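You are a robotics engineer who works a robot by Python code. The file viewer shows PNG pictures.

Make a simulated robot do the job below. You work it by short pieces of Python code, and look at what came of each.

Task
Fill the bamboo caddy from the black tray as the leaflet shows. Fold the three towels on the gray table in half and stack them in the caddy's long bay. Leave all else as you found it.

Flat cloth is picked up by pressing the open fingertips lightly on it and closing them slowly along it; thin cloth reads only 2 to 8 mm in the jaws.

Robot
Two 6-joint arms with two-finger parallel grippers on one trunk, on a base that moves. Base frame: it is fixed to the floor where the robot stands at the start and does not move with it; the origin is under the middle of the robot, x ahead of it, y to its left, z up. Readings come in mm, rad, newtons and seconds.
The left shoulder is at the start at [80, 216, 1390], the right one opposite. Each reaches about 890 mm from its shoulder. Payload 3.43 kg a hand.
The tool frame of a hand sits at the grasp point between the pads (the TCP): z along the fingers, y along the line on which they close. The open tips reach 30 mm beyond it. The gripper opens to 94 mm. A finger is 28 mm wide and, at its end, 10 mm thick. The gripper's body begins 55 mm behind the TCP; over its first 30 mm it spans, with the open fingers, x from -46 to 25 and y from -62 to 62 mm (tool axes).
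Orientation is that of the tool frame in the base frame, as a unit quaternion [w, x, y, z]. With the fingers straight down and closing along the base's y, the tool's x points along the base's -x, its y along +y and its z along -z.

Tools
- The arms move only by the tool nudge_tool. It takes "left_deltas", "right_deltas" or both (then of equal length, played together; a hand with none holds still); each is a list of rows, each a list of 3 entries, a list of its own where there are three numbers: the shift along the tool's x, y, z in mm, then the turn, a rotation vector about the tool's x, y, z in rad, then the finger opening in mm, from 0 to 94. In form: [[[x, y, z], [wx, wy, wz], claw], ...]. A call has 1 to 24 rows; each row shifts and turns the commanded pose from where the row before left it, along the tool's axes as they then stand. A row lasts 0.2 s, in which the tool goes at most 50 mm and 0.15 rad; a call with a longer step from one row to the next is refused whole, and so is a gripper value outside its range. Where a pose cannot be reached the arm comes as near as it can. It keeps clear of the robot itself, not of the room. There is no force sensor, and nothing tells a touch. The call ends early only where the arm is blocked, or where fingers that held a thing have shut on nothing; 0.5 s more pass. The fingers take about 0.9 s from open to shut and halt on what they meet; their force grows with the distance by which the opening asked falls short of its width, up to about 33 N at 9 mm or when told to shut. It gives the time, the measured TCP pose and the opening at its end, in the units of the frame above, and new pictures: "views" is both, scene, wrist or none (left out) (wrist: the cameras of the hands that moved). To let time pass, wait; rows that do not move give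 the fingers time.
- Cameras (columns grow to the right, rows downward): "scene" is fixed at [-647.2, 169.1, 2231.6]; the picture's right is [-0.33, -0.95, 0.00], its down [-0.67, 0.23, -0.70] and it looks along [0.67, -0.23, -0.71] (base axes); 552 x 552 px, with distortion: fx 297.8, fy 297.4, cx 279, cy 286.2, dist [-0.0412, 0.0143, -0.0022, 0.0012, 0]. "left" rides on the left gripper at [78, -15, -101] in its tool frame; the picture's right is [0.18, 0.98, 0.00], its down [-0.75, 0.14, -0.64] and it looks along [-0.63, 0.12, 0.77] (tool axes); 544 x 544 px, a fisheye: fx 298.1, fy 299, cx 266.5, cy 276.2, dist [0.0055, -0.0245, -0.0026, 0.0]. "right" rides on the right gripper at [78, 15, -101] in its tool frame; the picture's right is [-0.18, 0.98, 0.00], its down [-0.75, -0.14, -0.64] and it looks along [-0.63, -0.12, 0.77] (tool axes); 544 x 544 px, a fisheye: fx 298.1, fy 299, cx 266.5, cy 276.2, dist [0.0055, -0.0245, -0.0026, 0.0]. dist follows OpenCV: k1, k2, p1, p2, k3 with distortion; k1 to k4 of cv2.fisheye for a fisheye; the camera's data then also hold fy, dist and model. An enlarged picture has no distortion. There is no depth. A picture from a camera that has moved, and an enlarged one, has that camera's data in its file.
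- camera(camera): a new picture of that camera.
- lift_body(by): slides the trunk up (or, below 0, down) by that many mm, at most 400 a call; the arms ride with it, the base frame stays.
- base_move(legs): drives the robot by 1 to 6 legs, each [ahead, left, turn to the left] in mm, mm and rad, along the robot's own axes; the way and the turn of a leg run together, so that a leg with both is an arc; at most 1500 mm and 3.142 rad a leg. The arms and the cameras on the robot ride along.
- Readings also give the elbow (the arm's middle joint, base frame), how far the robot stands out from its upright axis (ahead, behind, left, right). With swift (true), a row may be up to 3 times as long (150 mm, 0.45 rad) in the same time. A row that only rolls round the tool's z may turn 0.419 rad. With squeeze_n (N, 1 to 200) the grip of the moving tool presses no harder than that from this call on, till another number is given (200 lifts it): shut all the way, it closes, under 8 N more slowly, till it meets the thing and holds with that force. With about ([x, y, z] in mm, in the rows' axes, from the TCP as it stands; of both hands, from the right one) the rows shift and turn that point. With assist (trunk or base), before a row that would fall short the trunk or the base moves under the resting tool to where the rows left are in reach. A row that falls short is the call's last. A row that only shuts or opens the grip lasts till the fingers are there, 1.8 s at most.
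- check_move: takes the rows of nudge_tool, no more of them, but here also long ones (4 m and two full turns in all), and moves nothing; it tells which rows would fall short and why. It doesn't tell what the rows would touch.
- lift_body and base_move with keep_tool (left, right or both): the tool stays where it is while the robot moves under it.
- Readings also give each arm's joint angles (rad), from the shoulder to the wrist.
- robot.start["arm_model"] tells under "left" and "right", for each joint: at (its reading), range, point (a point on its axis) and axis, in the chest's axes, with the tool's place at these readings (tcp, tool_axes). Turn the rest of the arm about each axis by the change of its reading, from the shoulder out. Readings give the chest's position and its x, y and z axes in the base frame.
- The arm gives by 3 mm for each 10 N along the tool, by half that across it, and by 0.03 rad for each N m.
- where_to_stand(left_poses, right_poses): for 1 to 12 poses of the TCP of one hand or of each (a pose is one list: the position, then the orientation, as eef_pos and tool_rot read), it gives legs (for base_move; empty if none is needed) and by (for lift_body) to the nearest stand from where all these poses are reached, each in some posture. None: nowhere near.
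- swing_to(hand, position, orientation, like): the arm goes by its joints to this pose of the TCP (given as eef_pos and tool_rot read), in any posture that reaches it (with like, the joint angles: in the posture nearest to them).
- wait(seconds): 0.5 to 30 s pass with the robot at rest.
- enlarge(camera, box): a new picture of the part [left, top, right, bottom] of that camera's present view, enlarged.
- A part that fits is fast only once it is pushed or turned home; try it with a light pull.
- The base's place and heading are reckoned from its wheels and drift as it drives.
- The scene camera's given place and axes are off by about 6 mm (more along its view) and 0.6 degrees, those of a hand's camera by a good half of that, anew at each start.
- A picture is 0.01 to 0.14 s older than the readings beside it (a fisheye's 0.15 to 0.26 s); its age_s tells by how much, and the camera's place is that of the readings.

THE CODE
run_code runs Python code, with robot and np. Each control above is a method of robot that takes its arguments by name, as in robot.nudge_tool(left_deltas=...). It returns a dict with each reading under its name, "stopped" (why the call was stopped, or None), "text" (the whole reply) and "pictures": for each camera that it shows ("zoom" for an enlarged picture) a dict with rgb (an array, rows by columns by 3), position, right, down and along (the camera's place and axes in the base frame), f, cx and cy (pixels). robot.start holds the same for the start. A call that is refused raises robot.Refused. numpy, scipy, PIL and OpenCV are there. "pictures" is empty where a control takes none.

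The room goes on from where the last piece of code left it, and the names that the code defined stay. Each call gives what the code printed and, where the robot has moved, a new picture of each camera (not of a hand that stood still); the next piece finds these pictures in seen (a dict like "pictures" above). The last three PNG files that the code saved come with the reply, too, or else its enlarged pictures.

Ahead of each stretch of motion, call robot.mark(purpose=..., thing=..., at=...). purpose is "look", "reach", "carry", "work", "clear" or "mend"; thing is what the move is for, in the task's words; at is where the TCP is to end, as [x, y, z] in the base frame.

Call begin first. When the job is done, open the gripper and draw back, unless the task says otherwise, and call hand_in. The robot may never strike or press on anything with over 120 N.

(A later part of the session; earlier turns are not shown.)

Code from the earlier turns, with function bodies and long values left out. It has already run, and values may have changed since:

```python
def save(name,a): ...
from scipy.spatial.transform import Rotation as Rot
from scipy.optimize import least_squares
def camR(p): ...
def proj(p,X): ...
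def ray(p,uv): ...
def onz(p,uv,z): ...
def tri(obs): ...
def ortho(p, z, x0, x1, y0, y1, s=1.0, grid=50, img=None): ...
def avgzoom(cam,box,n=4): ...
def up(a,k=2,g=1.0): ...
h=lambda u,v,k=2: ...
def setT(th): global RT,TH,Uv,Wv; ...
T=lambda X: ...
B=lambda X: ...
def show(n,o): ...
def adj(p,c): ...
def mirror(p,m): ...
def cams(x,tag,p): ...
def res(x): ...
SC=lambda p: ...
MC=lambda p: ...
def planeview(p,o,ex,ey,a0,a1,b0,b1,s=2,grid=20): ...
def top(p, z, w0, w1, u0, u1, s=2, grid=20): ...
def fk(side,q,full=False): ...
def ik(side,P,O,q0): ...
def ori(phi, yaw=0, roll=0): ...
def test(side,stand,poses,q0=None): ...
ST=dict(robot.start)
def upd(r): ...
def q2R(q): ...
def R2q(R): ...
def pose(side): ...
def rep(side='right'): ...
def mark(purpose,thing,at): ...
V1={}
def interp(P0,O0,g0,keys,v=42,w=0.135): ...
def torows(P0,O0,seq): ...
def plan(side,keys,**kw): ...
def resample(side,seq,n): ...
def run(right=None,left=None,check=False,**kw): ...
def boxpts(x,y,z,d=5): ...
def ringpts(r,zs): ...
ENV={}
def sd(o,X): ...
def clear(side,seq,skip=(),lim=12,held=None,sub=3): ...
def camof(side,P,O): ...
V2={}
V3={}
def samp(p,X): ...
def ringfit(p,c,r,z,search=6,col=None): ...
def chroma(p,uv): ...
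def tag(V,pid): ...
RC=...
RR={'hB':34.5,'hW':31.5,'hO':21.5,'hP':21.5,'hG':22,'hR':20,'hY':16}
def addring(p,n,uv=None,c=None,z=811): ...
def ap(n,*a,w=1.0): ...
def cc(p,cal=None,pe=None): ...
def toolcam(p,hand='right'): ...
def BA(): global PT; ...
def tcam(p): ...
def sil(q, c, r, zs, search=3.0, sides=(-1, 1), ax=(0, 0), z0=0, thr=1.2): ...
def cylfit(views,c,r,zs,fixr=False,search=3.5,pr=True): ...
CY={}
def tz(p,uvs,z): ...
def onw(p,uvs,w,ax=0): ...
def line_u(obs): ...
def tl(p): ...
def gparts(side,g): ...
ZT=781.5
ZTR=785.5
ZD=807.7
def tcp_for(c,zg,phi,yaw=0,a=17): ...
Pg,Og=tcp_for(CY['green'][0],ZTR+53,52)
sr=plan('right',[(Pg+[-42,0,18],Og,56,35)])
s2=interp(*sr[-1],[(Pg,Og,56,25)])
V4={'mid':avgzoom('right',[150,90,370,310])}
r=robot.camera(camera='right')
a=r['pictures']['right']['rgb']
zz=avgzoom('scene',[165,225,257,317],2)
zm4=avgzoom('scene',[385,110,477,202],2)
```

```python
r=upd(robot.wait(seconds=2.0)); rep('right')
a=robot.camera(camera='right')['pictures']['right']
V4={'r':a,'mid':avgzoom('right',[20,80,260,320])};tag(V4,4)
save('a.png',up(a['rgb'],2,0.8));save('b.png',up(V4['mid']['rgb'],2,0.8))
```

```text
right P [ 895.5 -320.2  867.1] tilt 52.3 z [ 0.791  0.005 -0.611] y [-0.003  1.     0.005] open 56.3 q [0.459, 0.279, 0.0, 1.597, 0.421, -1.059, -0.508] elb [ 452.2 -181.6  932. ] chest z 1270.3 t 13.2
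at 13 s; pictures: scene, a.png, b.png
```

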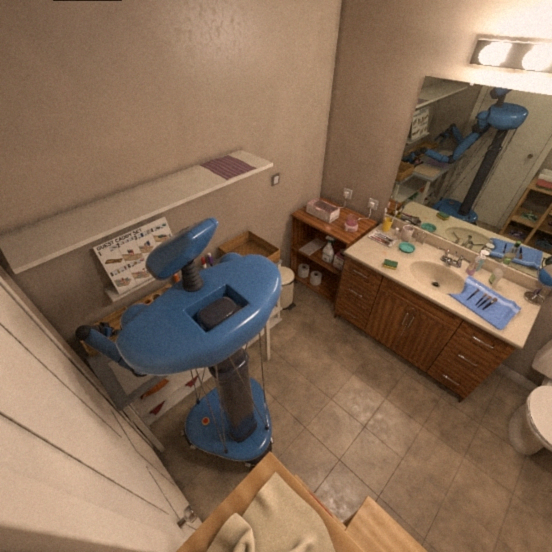

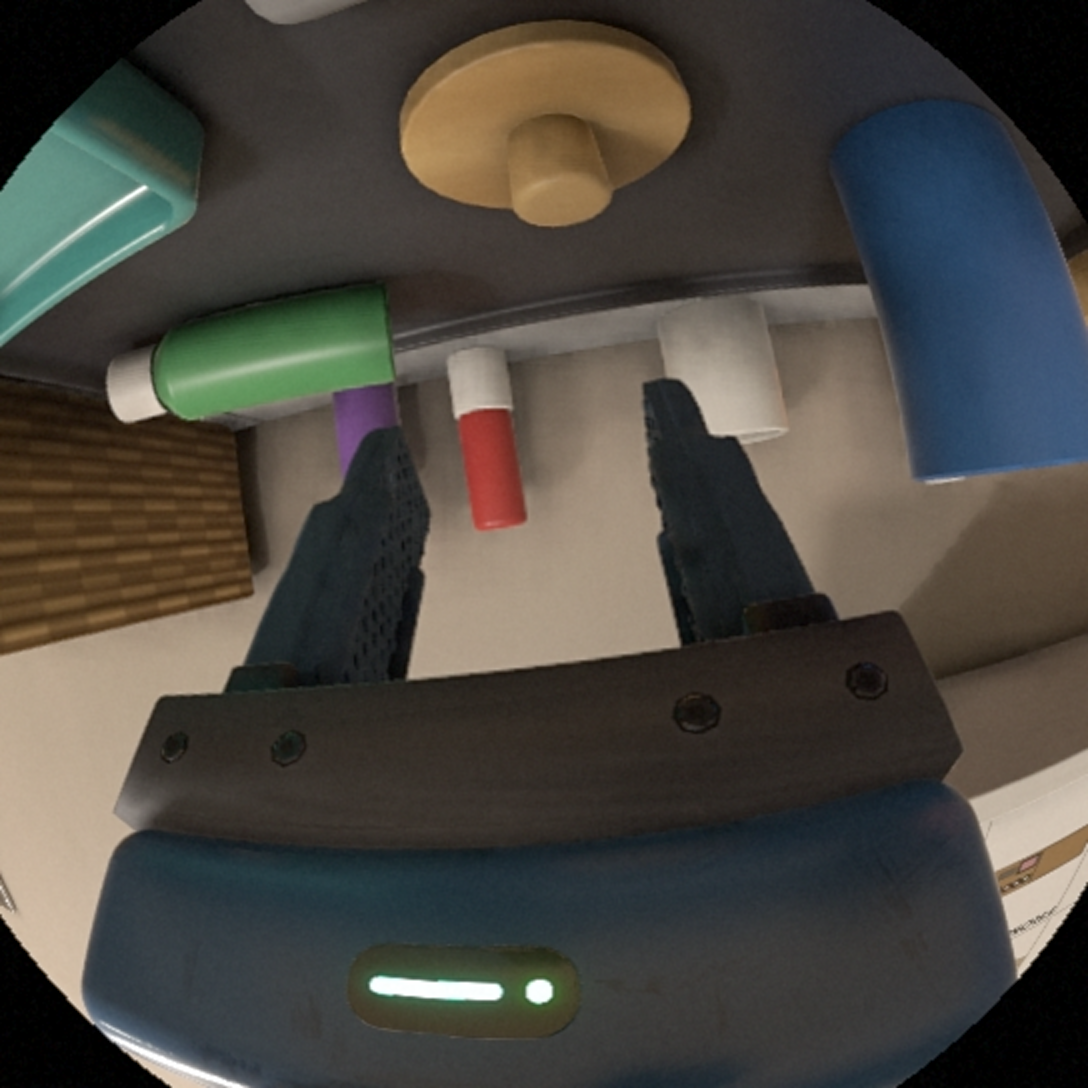

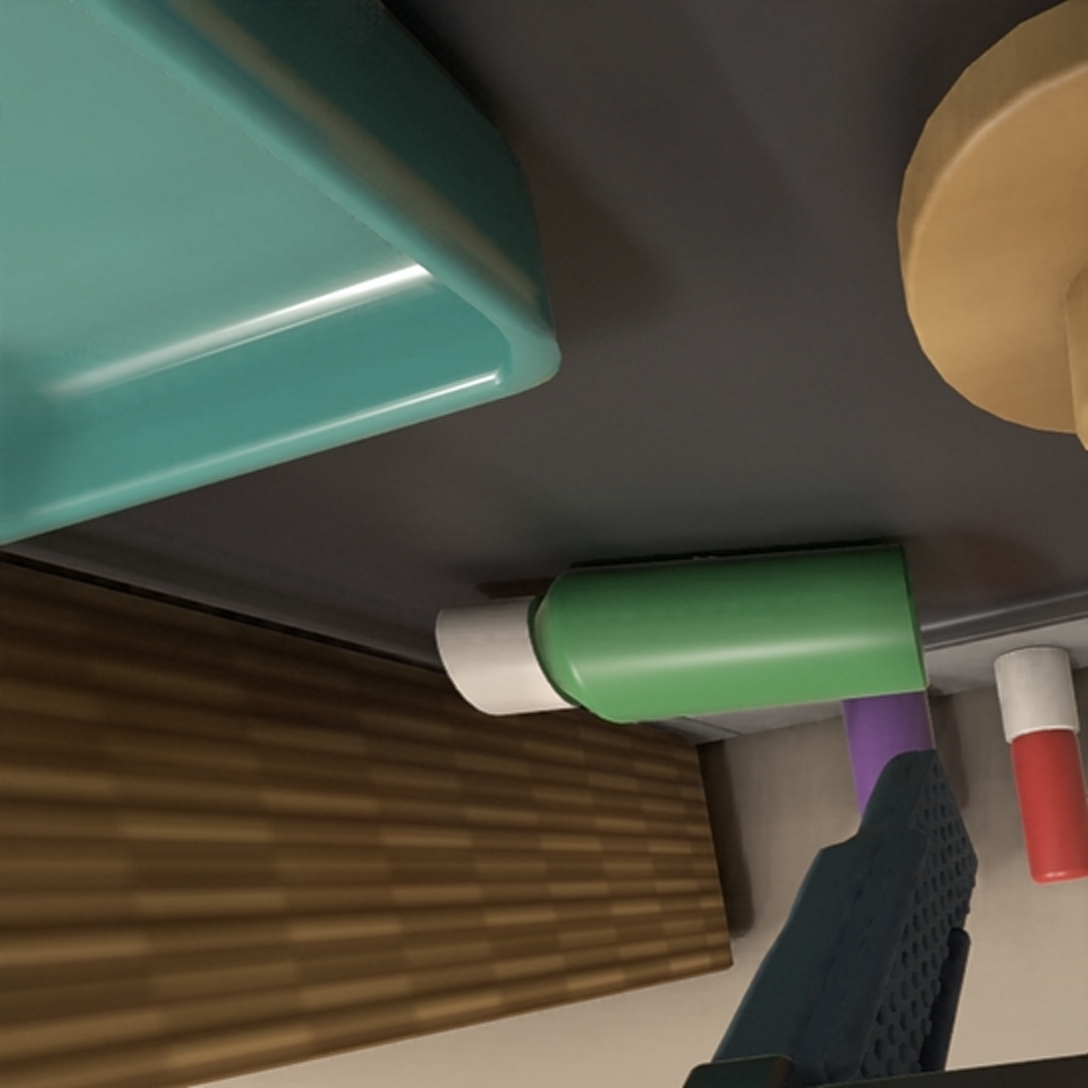

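```python
def lyingfit(p,top_pts,bot_pts,r=16,z=None):
    q=tcam(p); z=ZTR+r if z is None else z
    def f(x):
        a=np.array([np.sin(x[1]),np.cos(x[1]),0]); c=np.array([x[0],-400,z]); o=[]
        for pts in(top_pts,bot_pts):
            for uv in pts:
                d=ray(q,h(*uv))[0]; n=np.cross(a,d); n/=np.linalg.norm(n); o.append(abs((c-q['position'])@n)-r)
        return o
    s=least_squares(f,[945,0]); return s
s=lyingfit(V4['mid'],[(580,568),(895,545)],[(625,722),(915,692)]); print(s.x,s.fun)
a=np.array([np.sin(s.x[1]),np.cos(s.x[1]),0]); c=np.array([s.x[0],-400,ZTR+16]); q=tcam(V4['mid'])
def along(uv,r):
    d=ray(q,h(*uv))[0]; 
    f=lambda t:np.linalg.norm(np.cross(q['position']+t*d-c,a))
    ts=np.arange(100,300,0.1); v=np.array([f(t) for t in ts]); i=np.argmax(v<r) if (v<r).any() else np.argmin(v)
    X=q['position']+ts[i]*d; return np.round(c+a*((X-c)@a),1)
print('base',along((915,610),16),along((903,548),16),'cap end',along((437,645),11.3),'cap start',along((530,645),11.3))
V4['red']=avgzoom('right',[190,150,410,290]);tag(V4,4)
CY['red']=cylfit([V4['red'],(V3['mid'],(-1,)),V2['lcad']],(1047,-352.4),13,np.arange(815,855,5))
cylfit([V4['red'],(V3['mid'],(-1,)),V2['lcad']],CY['red'][0],14,np.arange(788,806,3))
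cylfit([V4['red'],V2['lcad'],V3['rt']],CY['jar'][0],26,np.arange(790,815,4))
m=MC(zm4)
save('a.png',planeview(m,B(pose('right')[0]+[0,15,0]),RT.T@pose('right')[1][:,0],RT.T@-pose('right')[1][:,2],-70,130,-40,260,3.5,10))
```

```text
[9.27398109e+02 2.93552456e-01] [-0.3699849  -0.29113695 -0.55982798 -0.4733514 ]
base [ 939.9 -358.7  801.5] [ 939.7 -359.2  801.5] cap end [ 913.5 -446.1  801.5] cap start [ 918.1 -430.7  801.5]
[1047.3 -352.9] r 12.71 n 40 res 0.2
[1046.8 -352.8] r 13.69 n 30 res 0.17
[1045.4 -239.7] r 25.98 n 40 res 0.15
at 13 s; pictures: a.png
```

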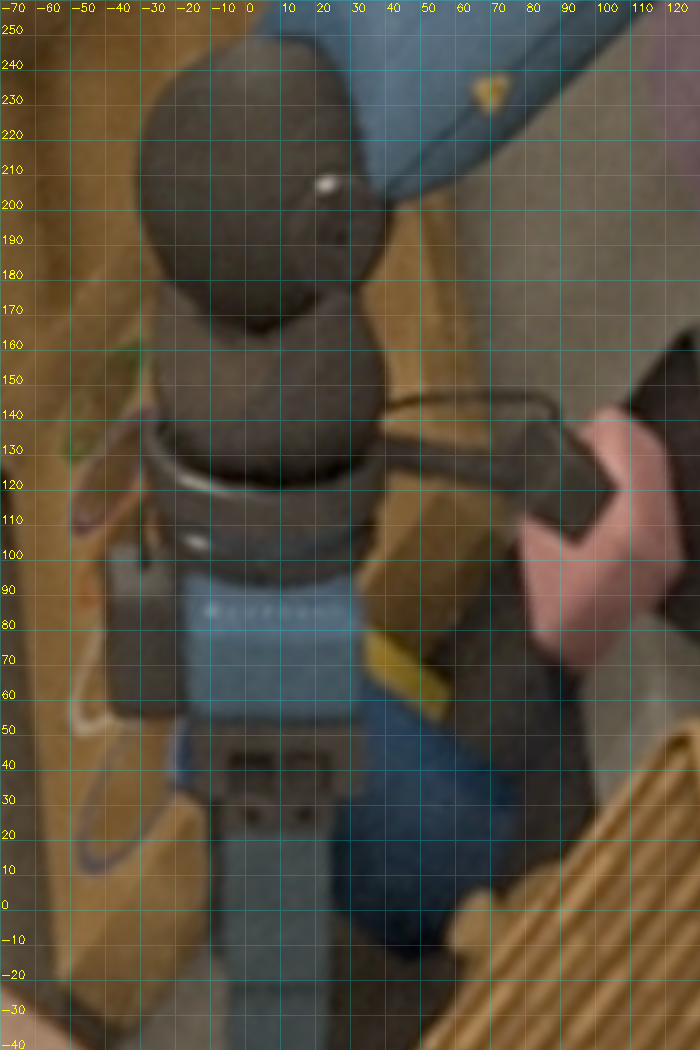

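```python
def gparts(side,g):
    s=1 if side=='right' else -1; o=g/2
    cam=np.array([[x,y,z] for (xa,za),(xb_,zb) in zip([(72,-108),(90,-97),(104,-115),(83,-138),(33,-135),(33,-120)],[(90,-97),(104,-115),(83,-138),(33,-135),(33,-120),(72,-108)]) for t in np.linspace(0,1,7) for x,z in[(xa+(xb_-xa)*t,za+(zb-za)*t)] for y in np.linspace(s*15-16,s*15+16,7)])
    d={'fing':np.vstack([boxpts((-14,14),(o,o+10),(2,30),3),boxpts((-14,14),(-o-10,-o),(2,30),3),boxpts((-14,14),(o,o+15),(-48,2),4),boxpts((-14,14),(-o-15,-o),(-48,2),4)]),
    'body':np.vstack([boxpts((-22,22),(-60,60),(-60,-45),7),boxpts((-25,25),(-62,62),(-105,-55),7),boxpts((-46,-22),(-32,32),(-102,-55),6)]),
    'wrist':ringpts([35,35,35,35,34,32,32,36,40,36,25],[-105,-115,-125,-140,-150,-160,-175,-190,-205,-222,-238]),
    'cam':cam}
    return d
ENV['basket']=('box',(760,-800,ZT),(1069,-496,882)); ENV.pop('green')
ENV['deck']=('box',(944,-69,ZT),(1044,242,ZD));ENV['deck.f']=('box',(853,-69,ZT),(946,39,ZD));ENV['deck.r']=('box',(852,39,ZT),(946,242,796.5))
ang=np.degrees(s.x[1]); bdir=np.array([np.sin(s.x[1]),np.cos(s.x[1]),0]); gb=np.array([940,-358,ZTR+16]); gp=gb-53*bdir
for tau in(20,23):
    Og=ori(-tau,-90-ang); Pg=gp-22*Og[:,2]; print(tau,Pg)
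    clear('right',[(Pg,Og,50)],lim=25)
    Ph,Oh=tcp_for((992.5,213.3),787.5+53+4,90-tau,10,22)
    clear('right',[(Ph+[0,0,24],Oh,32),(Ph,Oh,32),(Ph,Oh,42)],lim=25)
    for st in[(250,92,1270),(300,42,1270),(295,30,1270)]:
        print(st);test('right',st,[('pick',Pg,Og),('up',Pg+[0,0,60],Og),('hole',Ph,Oh),('purple',*tcp_for((1047,-411),ZT+53,52)),('soap',(806,-172,820),ori(15)),('dish',(820,-414,820),ori(0,90)),('dishP',(897,186,820),ori(0,90))])
        test('left',st,[('watch',*pose('left'))],ST['left_joint angles'])
```

```text
20 [ 922.486978   -415.93532842  822.17323766]
  clearance: [(3.7, ('body', 'basket'), 0.0), (3.7, ('fing', 'tray'), 0.0), (7.7, ('fing', 'table'), 0.0), (22.6, ('fing', 'tray.b'), 0.0)]
  clearance: [(4.1, ('cam', 'deck.r'), 1.0), (5.6, ('fing', 'bayR'), 1.3), (12.1, ('cam', 'table'), 1.0), (20.9, ('fing', 'deck'), 1.0), (22.6, ('cam', 'bayF'), 2.0), (22.6, ('cam', 'bayR'), 2.0), (23.7, ('body', 'bayR'), 1.0)]
(250, 92, 1270)
pick       err  27.6 q [ 0.56  1.1   0.22  0.34 -1.33  1.24] elbow [ 618. -303. 1139.]
up         err  13.9 q [ 0.56  1.18  0.22  0.34 -1.45  1.26] elbow [ 626. -309. 1168.]
hole       err   0.0 q [-0.59  0.58  0.9  -0.96 -0.48  1.05] elbow [522.   4. 988.]
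purple     err   0.0 q [ 0.49  0.96  0.34  0.74 -0.58 -0.97] elbow [ 611. -273. 1093.]
soap       err   0.0 q [ 0.11  0.23  1.75  0.03 -1.72 -0.11] elbow [ 449. -137.  926.]
dish       err   0.0 q [ 0.53  0.66  1.09 -0.   -1.75 -2.11] elbow [ 545. -251. 1006.]
dishP      err   5.3 q [-0.5   1.1   0.22  0.   -1.3  -1.07] elbow [ 628.   39. 1140.]
watch      err   0.0 q [ 0.44  0.36  1.74  0.77 -1.88 -1.12] elbow [477. 376. 944.]
(300, 42, 1270)
pick       err   0.0 q [ 0.53  0.82  0.76  0.34 -1.66  1.35] elbow [ 629. -321. 1049.]
up         err   0.0 q [ 0.53  0.81  0.96  0.35 -1.84  1.41] elbow [ 628. -321. 1048.]
hole       err   0.0 q [-0.72  0.54  0.96 -1.03 -0.6   1.14] elbow [545. -30. 979.]
purple     err   0.0 q [ 0.45  0.57  1.07  0.48 -0.84 -0.62] elbow [ 584. -272.  985.]
soap       err   0.0 q [-0.    0.09  1.93 -0.   -1.76  0.  ] elbow [ 451. -173.  913.]
dish       err   0.0 q [ 0.5   0.44  1.45 -0.   -1.9  -2.07] elbow [ 546. -264.  959.]
dishP      err   0.0 q [-0.61  0.96  0.52  0.   -1.48 -0.96] elbow [ 640.    7. 1091.]
watch      err   0.0 q [ 0.59  0.31  1.82  0.82 -1.99 -1.2 ] elbow [501. 339. 937.]
(295, 30, 1270)
pick       err   0.0 q [ 0.51  0.81  0.78  0.34 -1.66  1.37] elbow [ 625. -327. 1046.]
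up         err   0.0 q [ 0.51  0.81  0.97  0.35 -1.84  1.44] elbow [ 625. -327. 1046.]
hole       err   0.0 q [-0.73  0.59  0.88 -1.08 -0.59  1.21] elbow [549. -31. 990.]
purple     err   0.0 q [ 0.43  0.57  1.07  0.45 -0.83 -0.59] elbow [ 581. -279.  985.]
soap       err   0.0 q [-0.04  0.11  1.91 -0.01 -1.76  0.03] elbow [ 451. -183.  914.]
dish       err   0.0 q [ 0.47  0.44  1.46 -0.   -1.9  -2.04] elbow [ 542. -271.  958.]
dishP      err   1.7 q [-0.62  1.1   0.22  0.   -1.31 -0.95] elbow [ 652.   12. 1140.]
watch      err   0.0 q [ 0.61  0.34  1.77  0.82 -1.99 -1.22] elbow [503. 334. 941.]
23 [ 922.17689362 -416.96112741  821.75110678]
  clearance: [(-0.6, ('body', 'basket'), 0.0), (3.2, ('fing', 'tray'), 0.0), (7.2, ('fing', 'table'), 0.0), (22.7, ('fing', 'tray.b'), 0.0), (24.2, ('wrist', 'basket'), 0.0)]
  clearance: [(5.5, ('fing', 'bayR'), 2.0), (11.8, ('cam', 'deck.r'), 2.0), (20.8, ('cam', 'table'), 2.0), (20.8, ('fing', 'deck'), 2.0), (23.5, ('cam', 'bayF'), 2.0), (23.5, ('cam', 'bayR'), 2.0)]
(250, 92, 1270)
pick       err  30.7 q [ 0.57  1.1   0.22  0.38 -1.33  1.22] elbow [ 615. -307. 1137.]
up         err  16.8 q [ 0.57  1.18  0.22  0.38 -1.46  1.25] elbow [ 623. -313. 1166.]
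hole       err   0.0 q [-0.58  0.59  0.92 -0.82 -0.52  0.92] elbow [524.   4. 990.]
purple     err   0.0 q [ 0.49  0.96  0.34  0.74 -0.58 -0.97] elbow [ 611. -273. 1093.]
soap       err   0.0 q [ 0.11  0.23  1.75  0.03 -1.72 -0.11] elbow [ 449. -137.  926.]
dish       err   0.0 q [ 0.53  0.66  1.09 -0.   -1.75 -2.11] elbow [ 545. -251. 1006.]
dishP      err   5.3 q [-0.5   1.1   0.22  0.   -1.3  -1.07] elbow [ 628.   39. 1140.]
watch      err   0.0 q [ 0.44  0.36  1.74  0.77 -1.88 -1.12] elbow [477. 376. 944.]
(300, 42, 1270)
pick       err   0.0 q [ 0.55  0.83  0.72  0.39 -1.65  1.32] elbow [ 629. -327. 1054.]
up         err   0.0 q [ 0.55  0.82  0.92  0.4  -1.83  1.4 ] elbow [ 627. -326. 1051.]
hole       err   0.0 q [-0.71  0.55  0.99 -0.91 -0.64  1.03] elbow [547. -29. 981.]
purple     err   0.0 q [ 0.45  0.57  1.07  0.48 -0.84 -0.62] elbow [ 584. -272.  985.]
soap       err   0.0 q [-0.    0.09  1.93 -0.   -1.76  0.  ] elbow [ 451. -173.  913.]
dish       err   0.0 q [ 0.5   0.44  1.45 -0.   -1.9  -2.07] elbow [ 546. -264.  959.]
dishP      err   0.0 q [-0.61  0.96  0.52  0.   -1.48 -0.96] elbow [ 640.    7. 1091.]
watch      err   0.0 q [ 0.59  0.31  1.82  0.82 -1.99 -1.2 ] elbow [501. 339. 937.]
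(295, 30, 1270)
pick       err   0.0 q [ 0.53  0.82  0.74  0.39 -1.65  1.35] elbow [ 626. -333. 1051.]
up         err   0.0 q [ 0.53  0.82  0.94  0.4  -1.83  1.42] elbow [ 624. -332. 1049.]
hole       err   0.0 q [-0.72  0.6   0.9  -0.96 -0.63  1.09] elbow [551. -31. 992.]
purple     err   0.0 q [ 0.43  0.57  1.07  0.45 -0.83 -0.59] elbow [ 581. -279.  985.]
soap       err   0.0 q [-0.04  0.11  1.91 -0.01 -1.76  0.03] elbow [ 451. -183.  914.]
dish       err   0.0 q [ 0.47  0.44  1.46 -0.   -1.9  -2.04] elbow [ 542. -271.  958.]
dishP      err   1.7 q [-0.62  1.1   0.22  0.   -1.31 -0.95] elbow [ 652.   12. 1140.]
watch      err   0.0 q [ 0.61  0.34  1.77  0.82 -1.99 -1.22] elbow [503. 334. 941.]
at 13 s; pictures: none, as the robot has not moved
```

```python
mark('mend','fallen green bottle',[943,-362,867])
r=upd(robot.base_move(legs=[[48,-42,0]],keep_tool='left')); rep('right');rep('left'); print(T([*ST['robot x, y, heading'][:2],0]),ST['robot x, y, heading'])
V5={'lcad':avgzoom('left',[160,150,320,300]),'lbay':avgzoom('left',[200,20,544,300]),'mid':avgzoom('right',[100,0,420,300])};tag(V5,5)
save('a.png',up(V5['lcad']['rgb'],2,0.7));save('b.png',up(V5['mid']['rgb'],2,0.8))
```

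```text
right P [ 942.7 -361.2  866.7] tilt 52.3 z [ 0.791  0.005 -0.611] y [-0.003  1.     0.005] open 56.3 q [0.459, 0.279, 0.0, 1.597, 0.421, -1.059, -0.508] elb [ 499.1 -222.3  932. ] chest z 1270.3 t 15.6
left P [813.4 385.5 920.2] tilt 41.9 z [ 0.356 -0.565 -0.745] y [0.848 0.53  0.003] open 94.0 q [0.574, 0.295, 0.0, 1.841, 0.817, -1.984, -1.18] elb [497.  346.1 934. ] chest z 1270.3 t 15.6
[297.9  57.    0. ] [242.8, 181.8, 0.448]
at 16 s; pictures: scene, right, a.png, b.png
```

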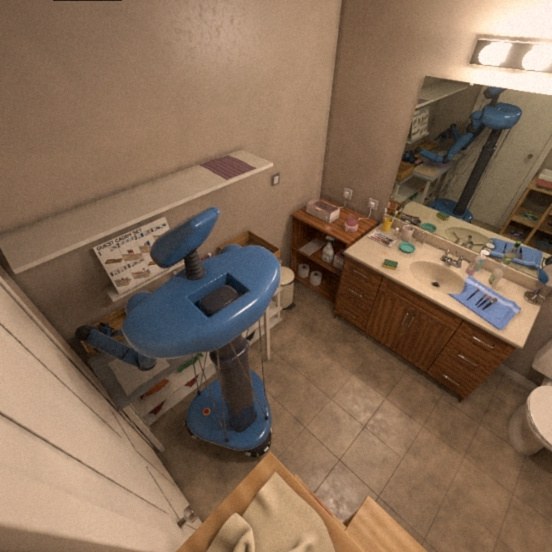

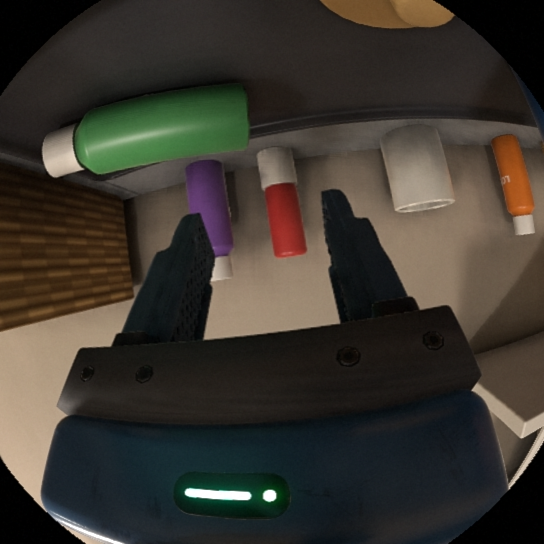

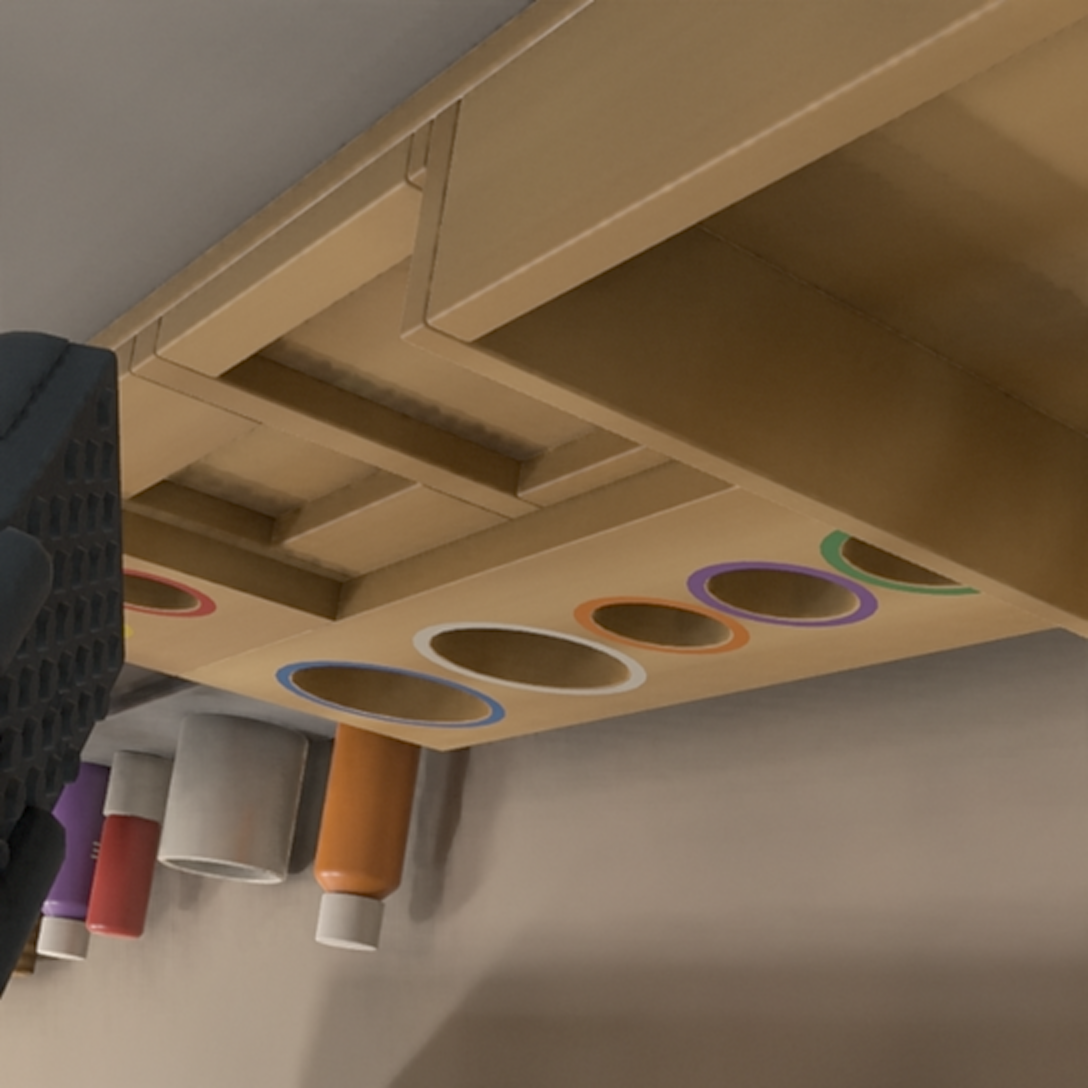

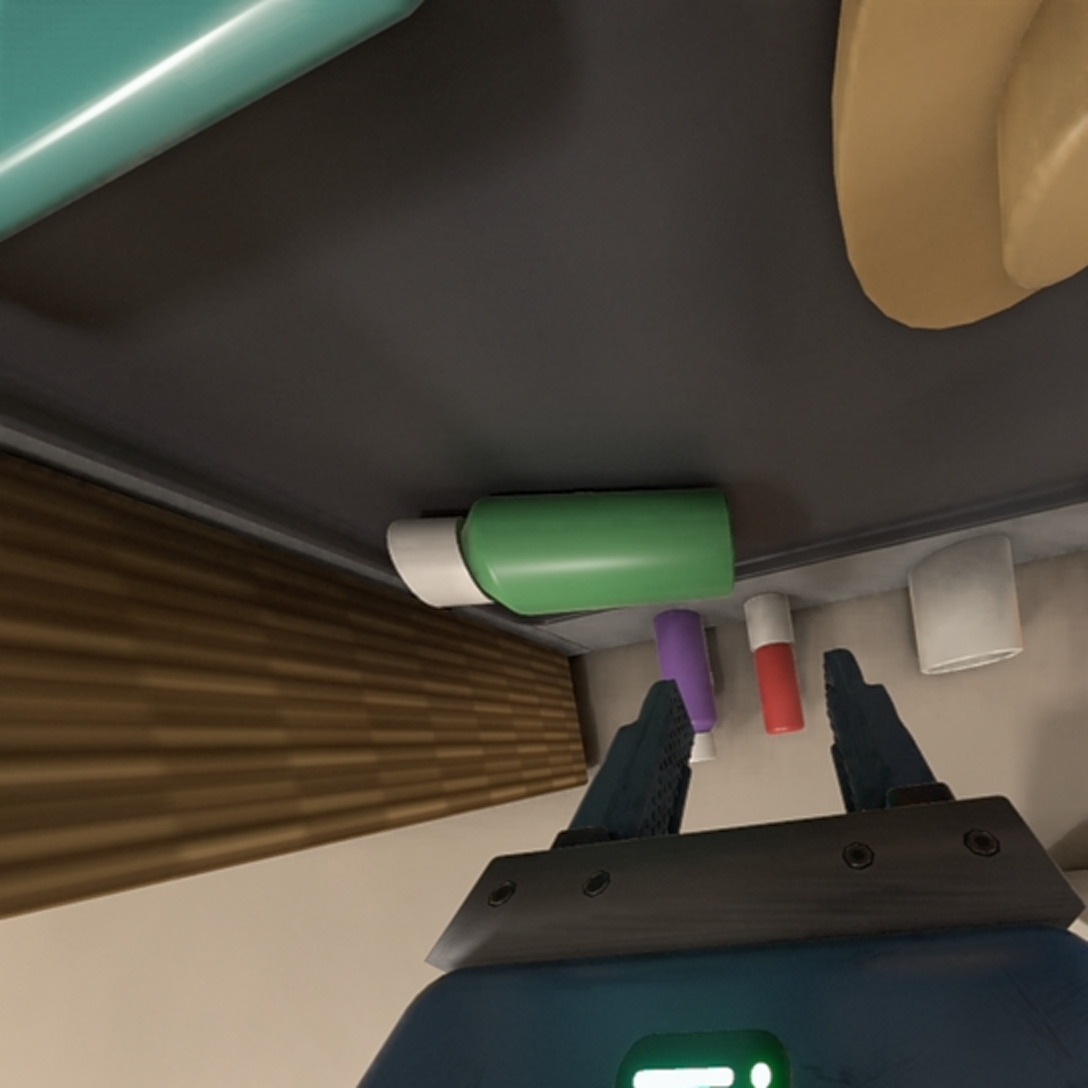

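```python
for n in('hW','hO','hP'):
    f=ringfit(cc(V5['lcad']),PT[n],RR[n],ZD,col=RC[n],search=4); print(n,None if f is None else (np.round(f[0]-PT[n][:2],1),f[1:]))
V5['back']=avgzoom('right',[170,110,350,290]);V5['rt']=avgzoom('right',[370,100,544,250]);V5['g']=avgzoom('right',[30,50,260,200]);tag(V5,5)
for n,v,zs in[('red','back',np.arange(815,855,5)),('purple','back',np.arange(795,815,3)),('jar','rt',np.arange(795,830,4)),('orange','rt',np.arange(795,845,5))]:
    c,r=cylfit([V5[v]],CY[n][0],CY[n][1],zs,fixr=True,pr=False); print(n,np.round(c-CY[n][0],1))
def lyingfit2(obs):
    def f(x):
        a=np.array([np.sin(x[1]),np.cos(x[1]),0]); c=np.array([x[0],-400,x[2]]); o=[]
        for p,pts in obs:
            q=tcam(p)
            for uv in pts:
                d=ray(q,h(*uv))[0]; n=np.cross(a,d); n/=np.linalg.norm(n); o.append(abs((c-q['position'])@n)-x[3])
        return o+[(x[3]-15.8)*2]
    return least_squares(f,[927,0.29,801,16])
s=lyingfit2([(V4['mid'],[(580,568),(895,545),(625,722),(915,692)]),(V5['mid'],[(495,496),(715,489),(535,614),(725,596)])]); print(s.x,s.fun)
s=lyingfit(V5['mid'],[(495,496),(715,489)],[(535,614),(725,596)],r=15.8); print(s.x,s.fun)
a=np.array([np.sin(s.x[1]),np.cos(s.x[1]),0]); c=np.array([s.x[0],-400,ZTR+16]); q=tcam(V5['mid'])
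def along(uv,r):
    d=ray(q,h(*uv))[0]
    ts=np.arange(50,300,0.1); v=np.linalg.norm(np.cross(q['position']+ts[:,None]*d-c,a),axis=1); i=np.argmax(v<r) if (v<r).any() else np.argmin(v)
    X=q['position']+ts[i]*d; return np.round(c+a*((X-c)@a),1)
print('base',along((733,545),16),'cap end',along((388,545),11.3),'cap start',along((458,545),11.3))
print(tz(V5['mid'],[(0,450),(250,540)],ZT+4),onw(V5['mid'],[(0,918),(300,849),(586,783)],882,2))
```

```text
hW (array([-0.5,  0.6]), (np.float64(32.43282504210221), 51, np.float64(0.24479397648768936)))
hO (array([-0.5,  0.4]), (np.float64(21.96718027408067), 24, np.float64(0.110466311756814)))
hP (array([-0.3,  0.3]), (np.float64(21.687550443681825), 39, np.float64(0.1493955678591061)))
red [-1.5 -0.9]
purple [ 2.8 -1.7]
jar [ 2.6 -0.5]
orange [ 2.5 -1.3]
[9.29498311e+02 2.86856954e-01 8.00516660e+02 1.56593041e+01] [ 0.02553731 -0.08109253  0.12081487  0.32714052 -0.01899452 -0.21137457
 -0.08737817 -0.63743637 -0.28139173]
[9.28055457e+02 2.83527864e-01] [-0.29428528 -0.60388931 -0.44273287 -0.90618844]
base [ 939.5 -360.6  801.5] cap end [ 914.5 -446.7  801.5] cap start [ 919.  -431.1  801.5]
[[ 876.9 -495.9  785.5]
 [ 909.7 -495.9  785.5]] [[ 885.7 -554.4  882. ]
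 [ 944.6 -561.   882. ]
 [1196.5 -592.5  882. ]]
at 16 s; pictures: 189_zoom.png, 190_zoom.png, 191_zoom.png
```

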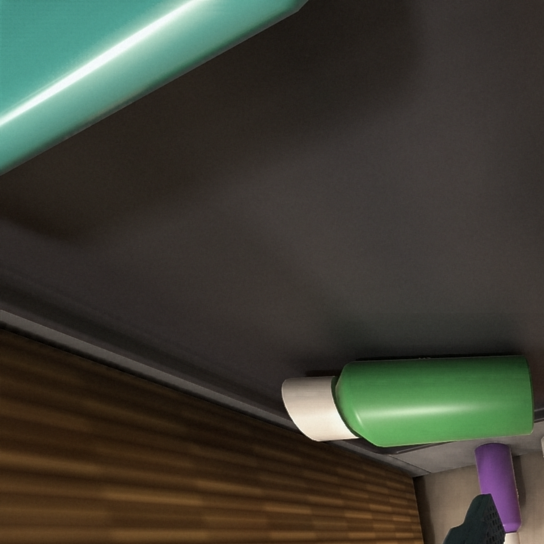

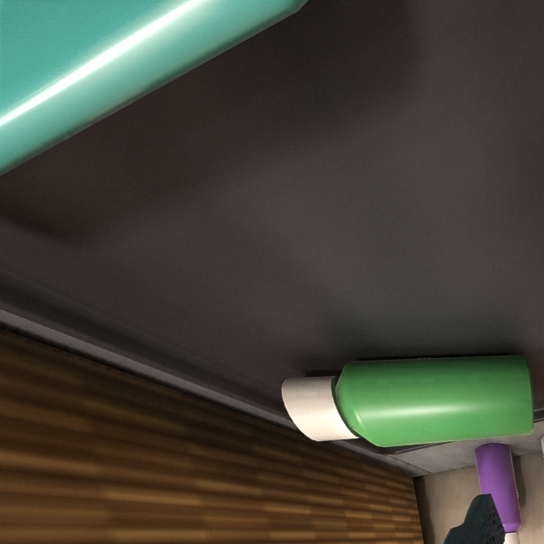

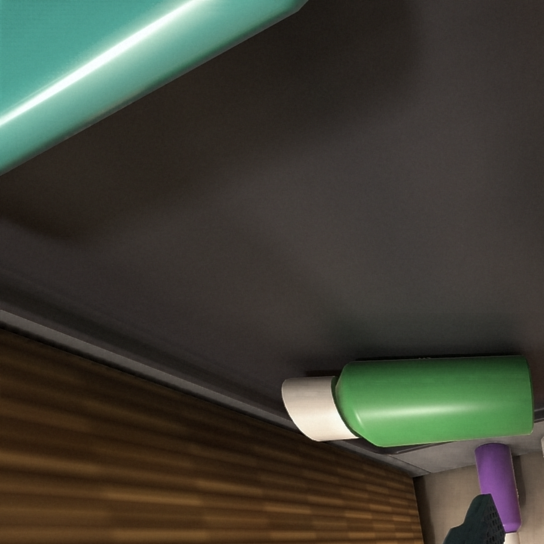

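```python
an=0.286; bdir=np.array([np.sin(an),np.cos(an),0]); gb=np.array([940.7,-359.5,801.2]); gp=gb-52*bdir
Og=ori(-19,-90-np.degrees(an)); Pg=gp-22*Og[:,2]; print(Pg)
ENV['gl']=('box',(900,-450,ZTR),(957,-355,817))
P0,O0=pose('right')
Om=O0@Rot.from_rotvec(0.5*Rot.from_matrix(O0.T@Og).as_rotvec()).as_matrix()
sr=plan('right',[((930,-385,890),Om,54),(Pg+[0,3,45],Og,54)])
clear('right',sr,lim=25); print(len(sr),run(sr,check=True))
mark('mend','fallen green bottle',Pg)
r=run(sr)
V6={'mid':avgzoom('right',[160,60,400,300])};tag(V6,6)
save('a.png',top(cc(V6['mid']),801,860,1000,-500,-320,5,10))
```

```text
[ 924.0092548  -416.25931958  822.00140866]
  clearance: [(17.1, ('fing', 'gl'), 15.0)]
16 every row is in reach
right P [ 923.9 -413.6  867.4] tilt 19.0 z [ 0.093  0.313 -0.945] y [ 0.959 -0.283  0.001] open 53.4 q [0.538, 0.843, 0.0, 0.859, 0.328, -1.777, 1.374] elb [ 630.6 -313.1 1057. ] chest z 1270.3 t 19.2
at 19 s; pictures: scene, right, a.png
```

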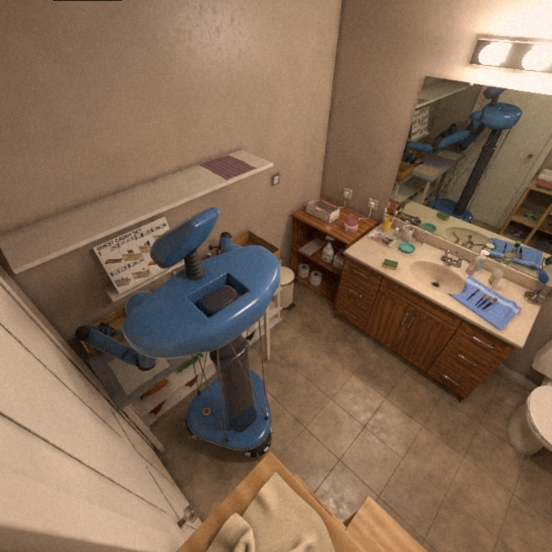

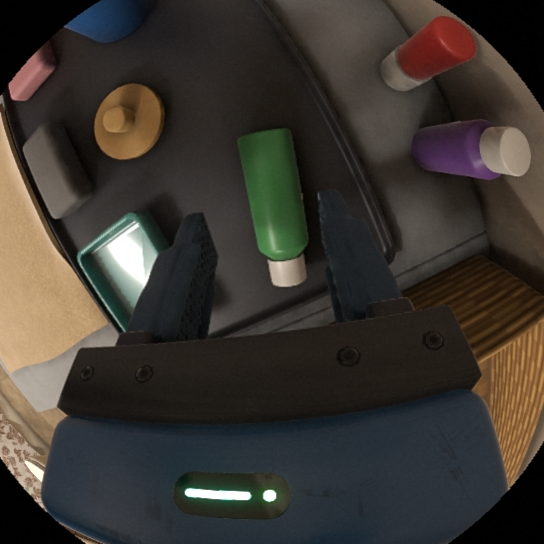

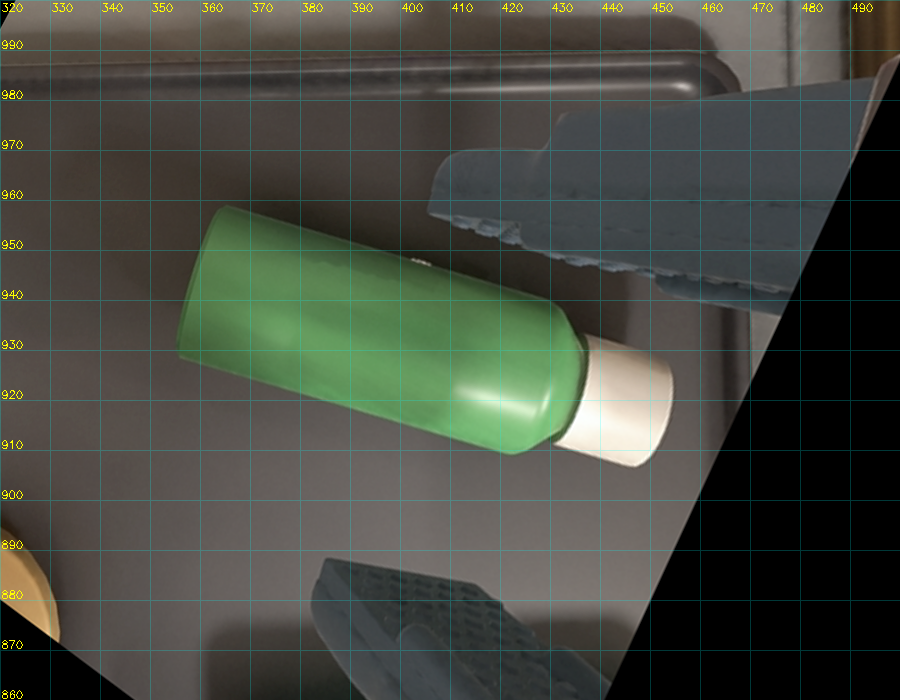

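```python
V6['lid']=avgzoom('right',[20,70,190,240]);V6['back']=avgzoom('right',[370,10,544,200]);V6['dish']=avgzoom('right',[60,190,200,340]);tag(V6,6)
save('a.png',up(V6['lid']['rgb'],2,0.8));save('b.png',up(V6['back']['rgb'],2,0.8));save('c.png',up(V5['back']['rgb'],2,0.8))
```

```text
at 19 s; pictures: a.png, b.png, c.png
```

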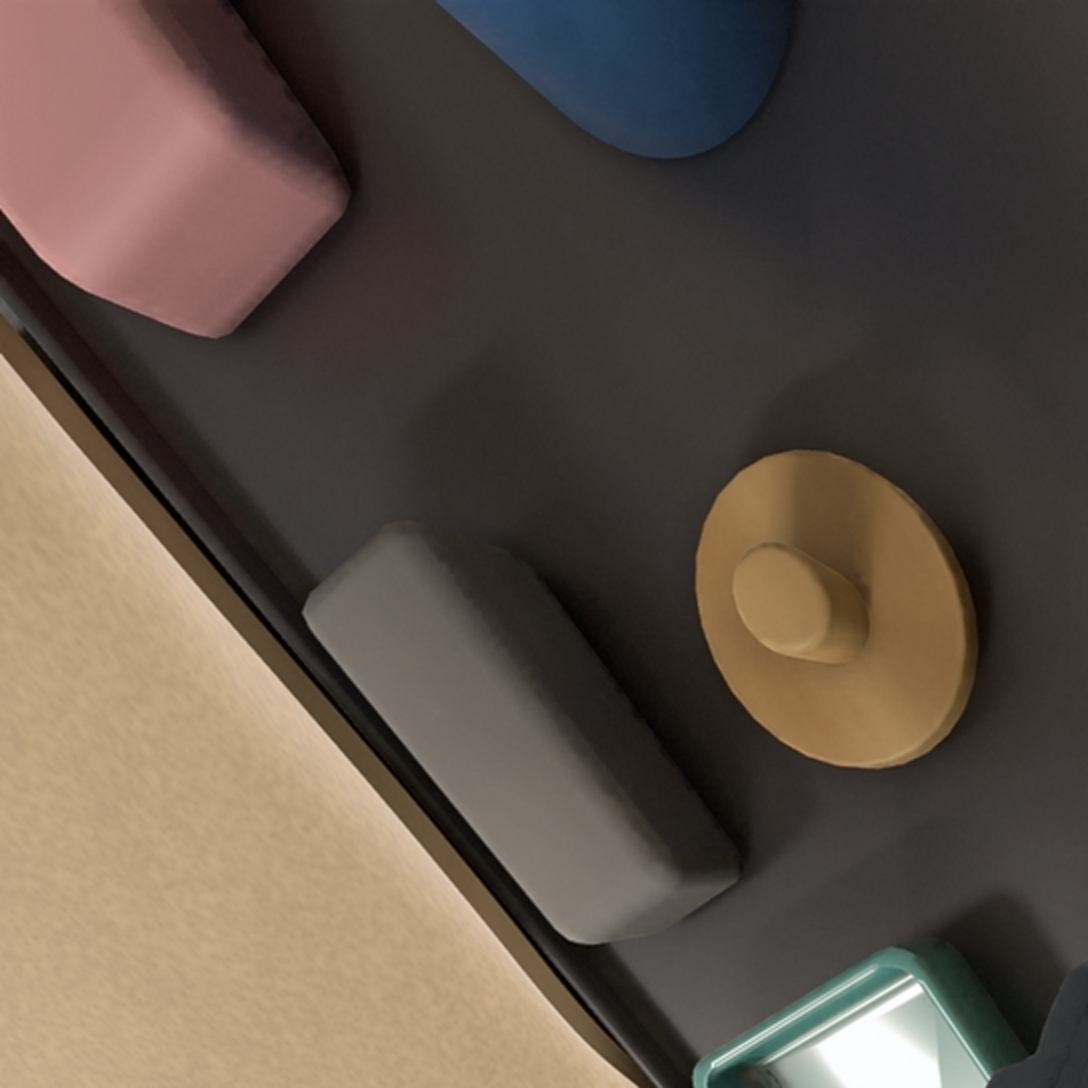

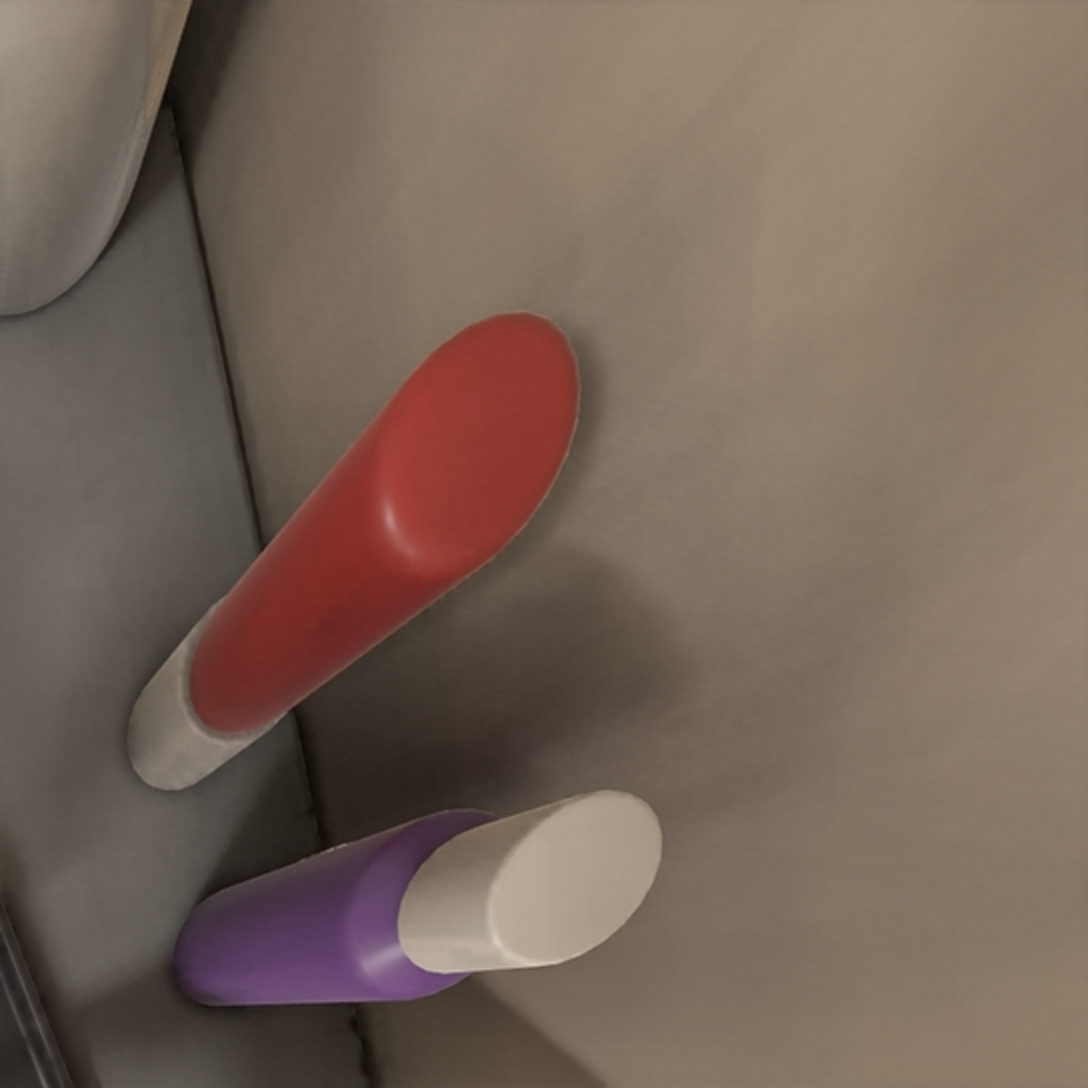

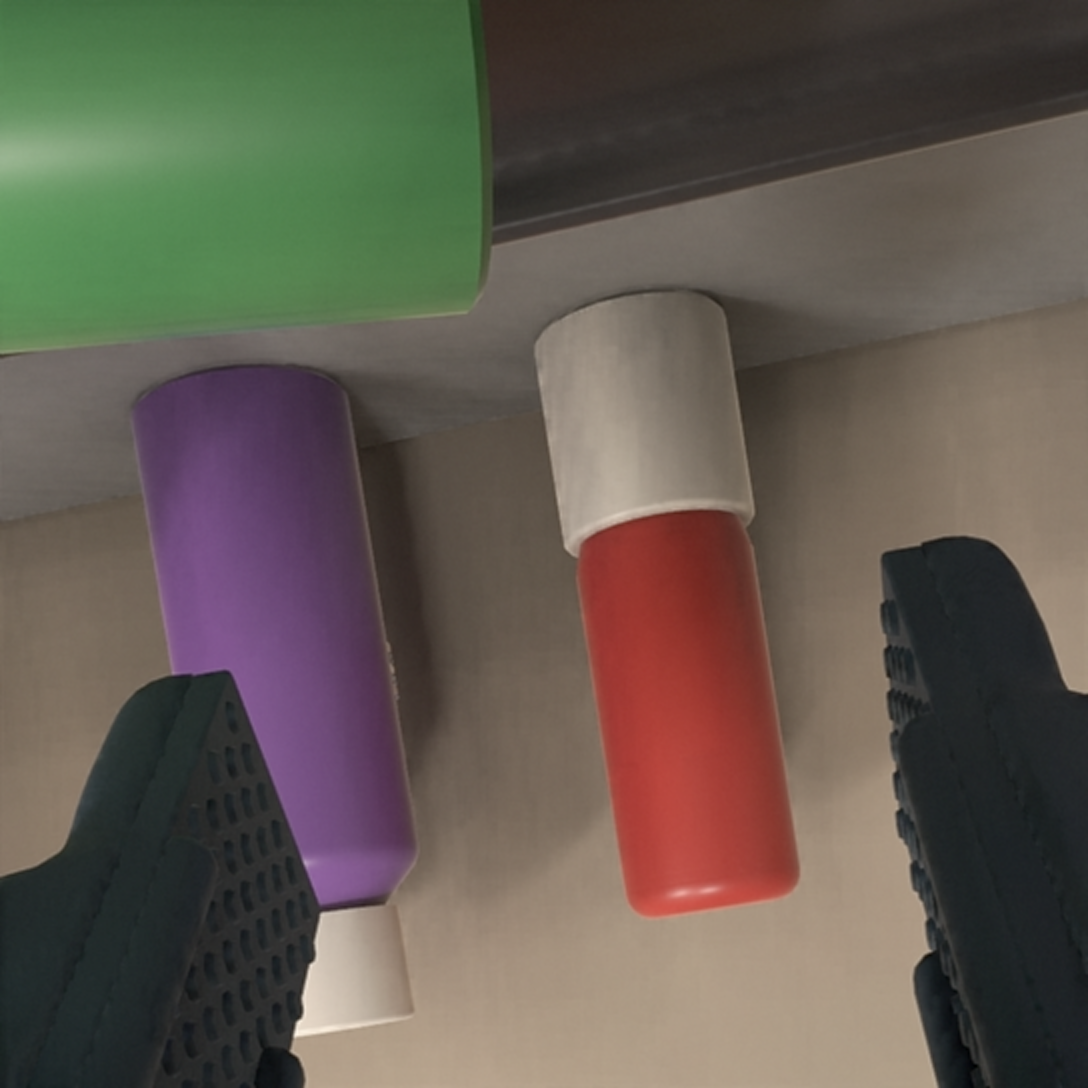

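```python
ap('knob',V6['lid'],(780,597),w=0.7); ap('pTop',V6['back'],(574,879),w=0.5)
print(tz(V6['lid'],[(780,597)],813.4),tz(V6['back'],[(574,879)],874))
BA()
print('wall',tz(V6['back'],[(180,150),(250,490),(315,800),(362,1040)],ZT))
print('purple',tz(V6['back'],[(574,879)],874))
qq=tcam(V6['mid'])
# bottle outline points from the earlier top view (table coords at z=801 with old calibration) -> pixels -> new rays
save('a.png',top(cc(V6['mid']),801,860,1000,-500,-320,5,10))
```

```text
[[ 868.6 -295.9  813.4]] [[1047.4 -411.1  874. ]]
cost 35.394108777355854 cal [ 2.0592e+00 -1.2910e-01  7.4477e+00  8.5000e-03  9.9000e-03 -3.3000e-03
  1.0178e+00  6.4940e-01  1.9145e+00 -2.8000e-03  2.7000e-03  2.9000e-03
 -4.3620e-01  9.5020e-01 -3.0500e-02]
{'l1': [-0.0258, -0.3385, 0.1422, 0.0005, 0.0002, 0.0011], 'l2': [-0.1128, 0.1264, -0.4619, -0.0001, -0.0012, -0.0003], 'r1': [-0.1181, -0.3913, 0.4976, -0.0004, 0.0001, 0.0011], 'r2': [-0.0911, 0.8744, -0.0661, 0.0026, 0.0015, -0.001], 'r3': [0.2918, 0.5913, 0.1808, -0.0015, -0.0009, 0.0003], 'l6': [0.1527, -3.4127, -0.2446, 0.0008, 0.0003, -0.0004], 'r6': [-0.0682, 0.1818, -0.0363, -0.0001, -0.0001, -0.0001]}
bTop [ 892.4 -201.2  870. ] [0.6, 0.6]
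bayBR [1045.6  247.9  821.9] [1.1, 1.1]
bayFR [853.2 241.6 823.9] [0.0, 0.0]
blkBL [946.5  39.3 808.4] [0.3, 0.3, 0.3]
blkFL [854.   38.3 808.6] [0.2, 0.2]
cadBR [1044.1  -67.2  808.6] [0.1, 0.1]
cadFR [855.1 -68.4 808.5] [0.1, 0.1]
dFL [865.3 234.3 797.3] [0.2, 0.2]
dFR [866.  136.6 796.6] [0.4, 0.4, 0.1]
deckFL [943.7 239.2 808.7] [0.3, 0.3]
gTop [ 951.6 -319.8  878.3] [0.5, 0.5]
hO [994.  121.  808.7] [0.1, 0.2, 0.1]
hP [993.6 167.  808.7] [0.1, 0.1]
hR [903.1  11.2 808.7] [0.1, 0.1]
hW [994.2  61.3 808.8] [0.2, 0.1, 0.1, 0.1]
hY [903.7 -36.6 808.8] [0.1, 0.1]
jTop [1045.2 -238.5  841. ] [0.2, 0.2]
knob [ 867.3 -301.8  814.1] [0.3, 0.4, 0.0, 0.1]
oTop [1049.2 -125.7  874.6] [0.3, 0.3, 0.4]
pTop [1046.2 -410.8  874.7] [0.1, 0.1, 0.1, 0.1]
seam [946.7 -67.6 808.7] [0.2, 0.2]
tFL [ 752.9 -178.   795.8] [0.1, 0.1]
yTop [ 896.1 -112.2  846.2] [0.1, 0.1, 0.2]
wall [[1073.4 -259.7  781.5]
 [1074.2 -316.9  781.5]
 [1075.3 -385.7  781.5]
 [1075.7 -454.5  781.5]]
purple [[1046.9 -411.1  874. ]]
at 19 s; pictures: a.png
```

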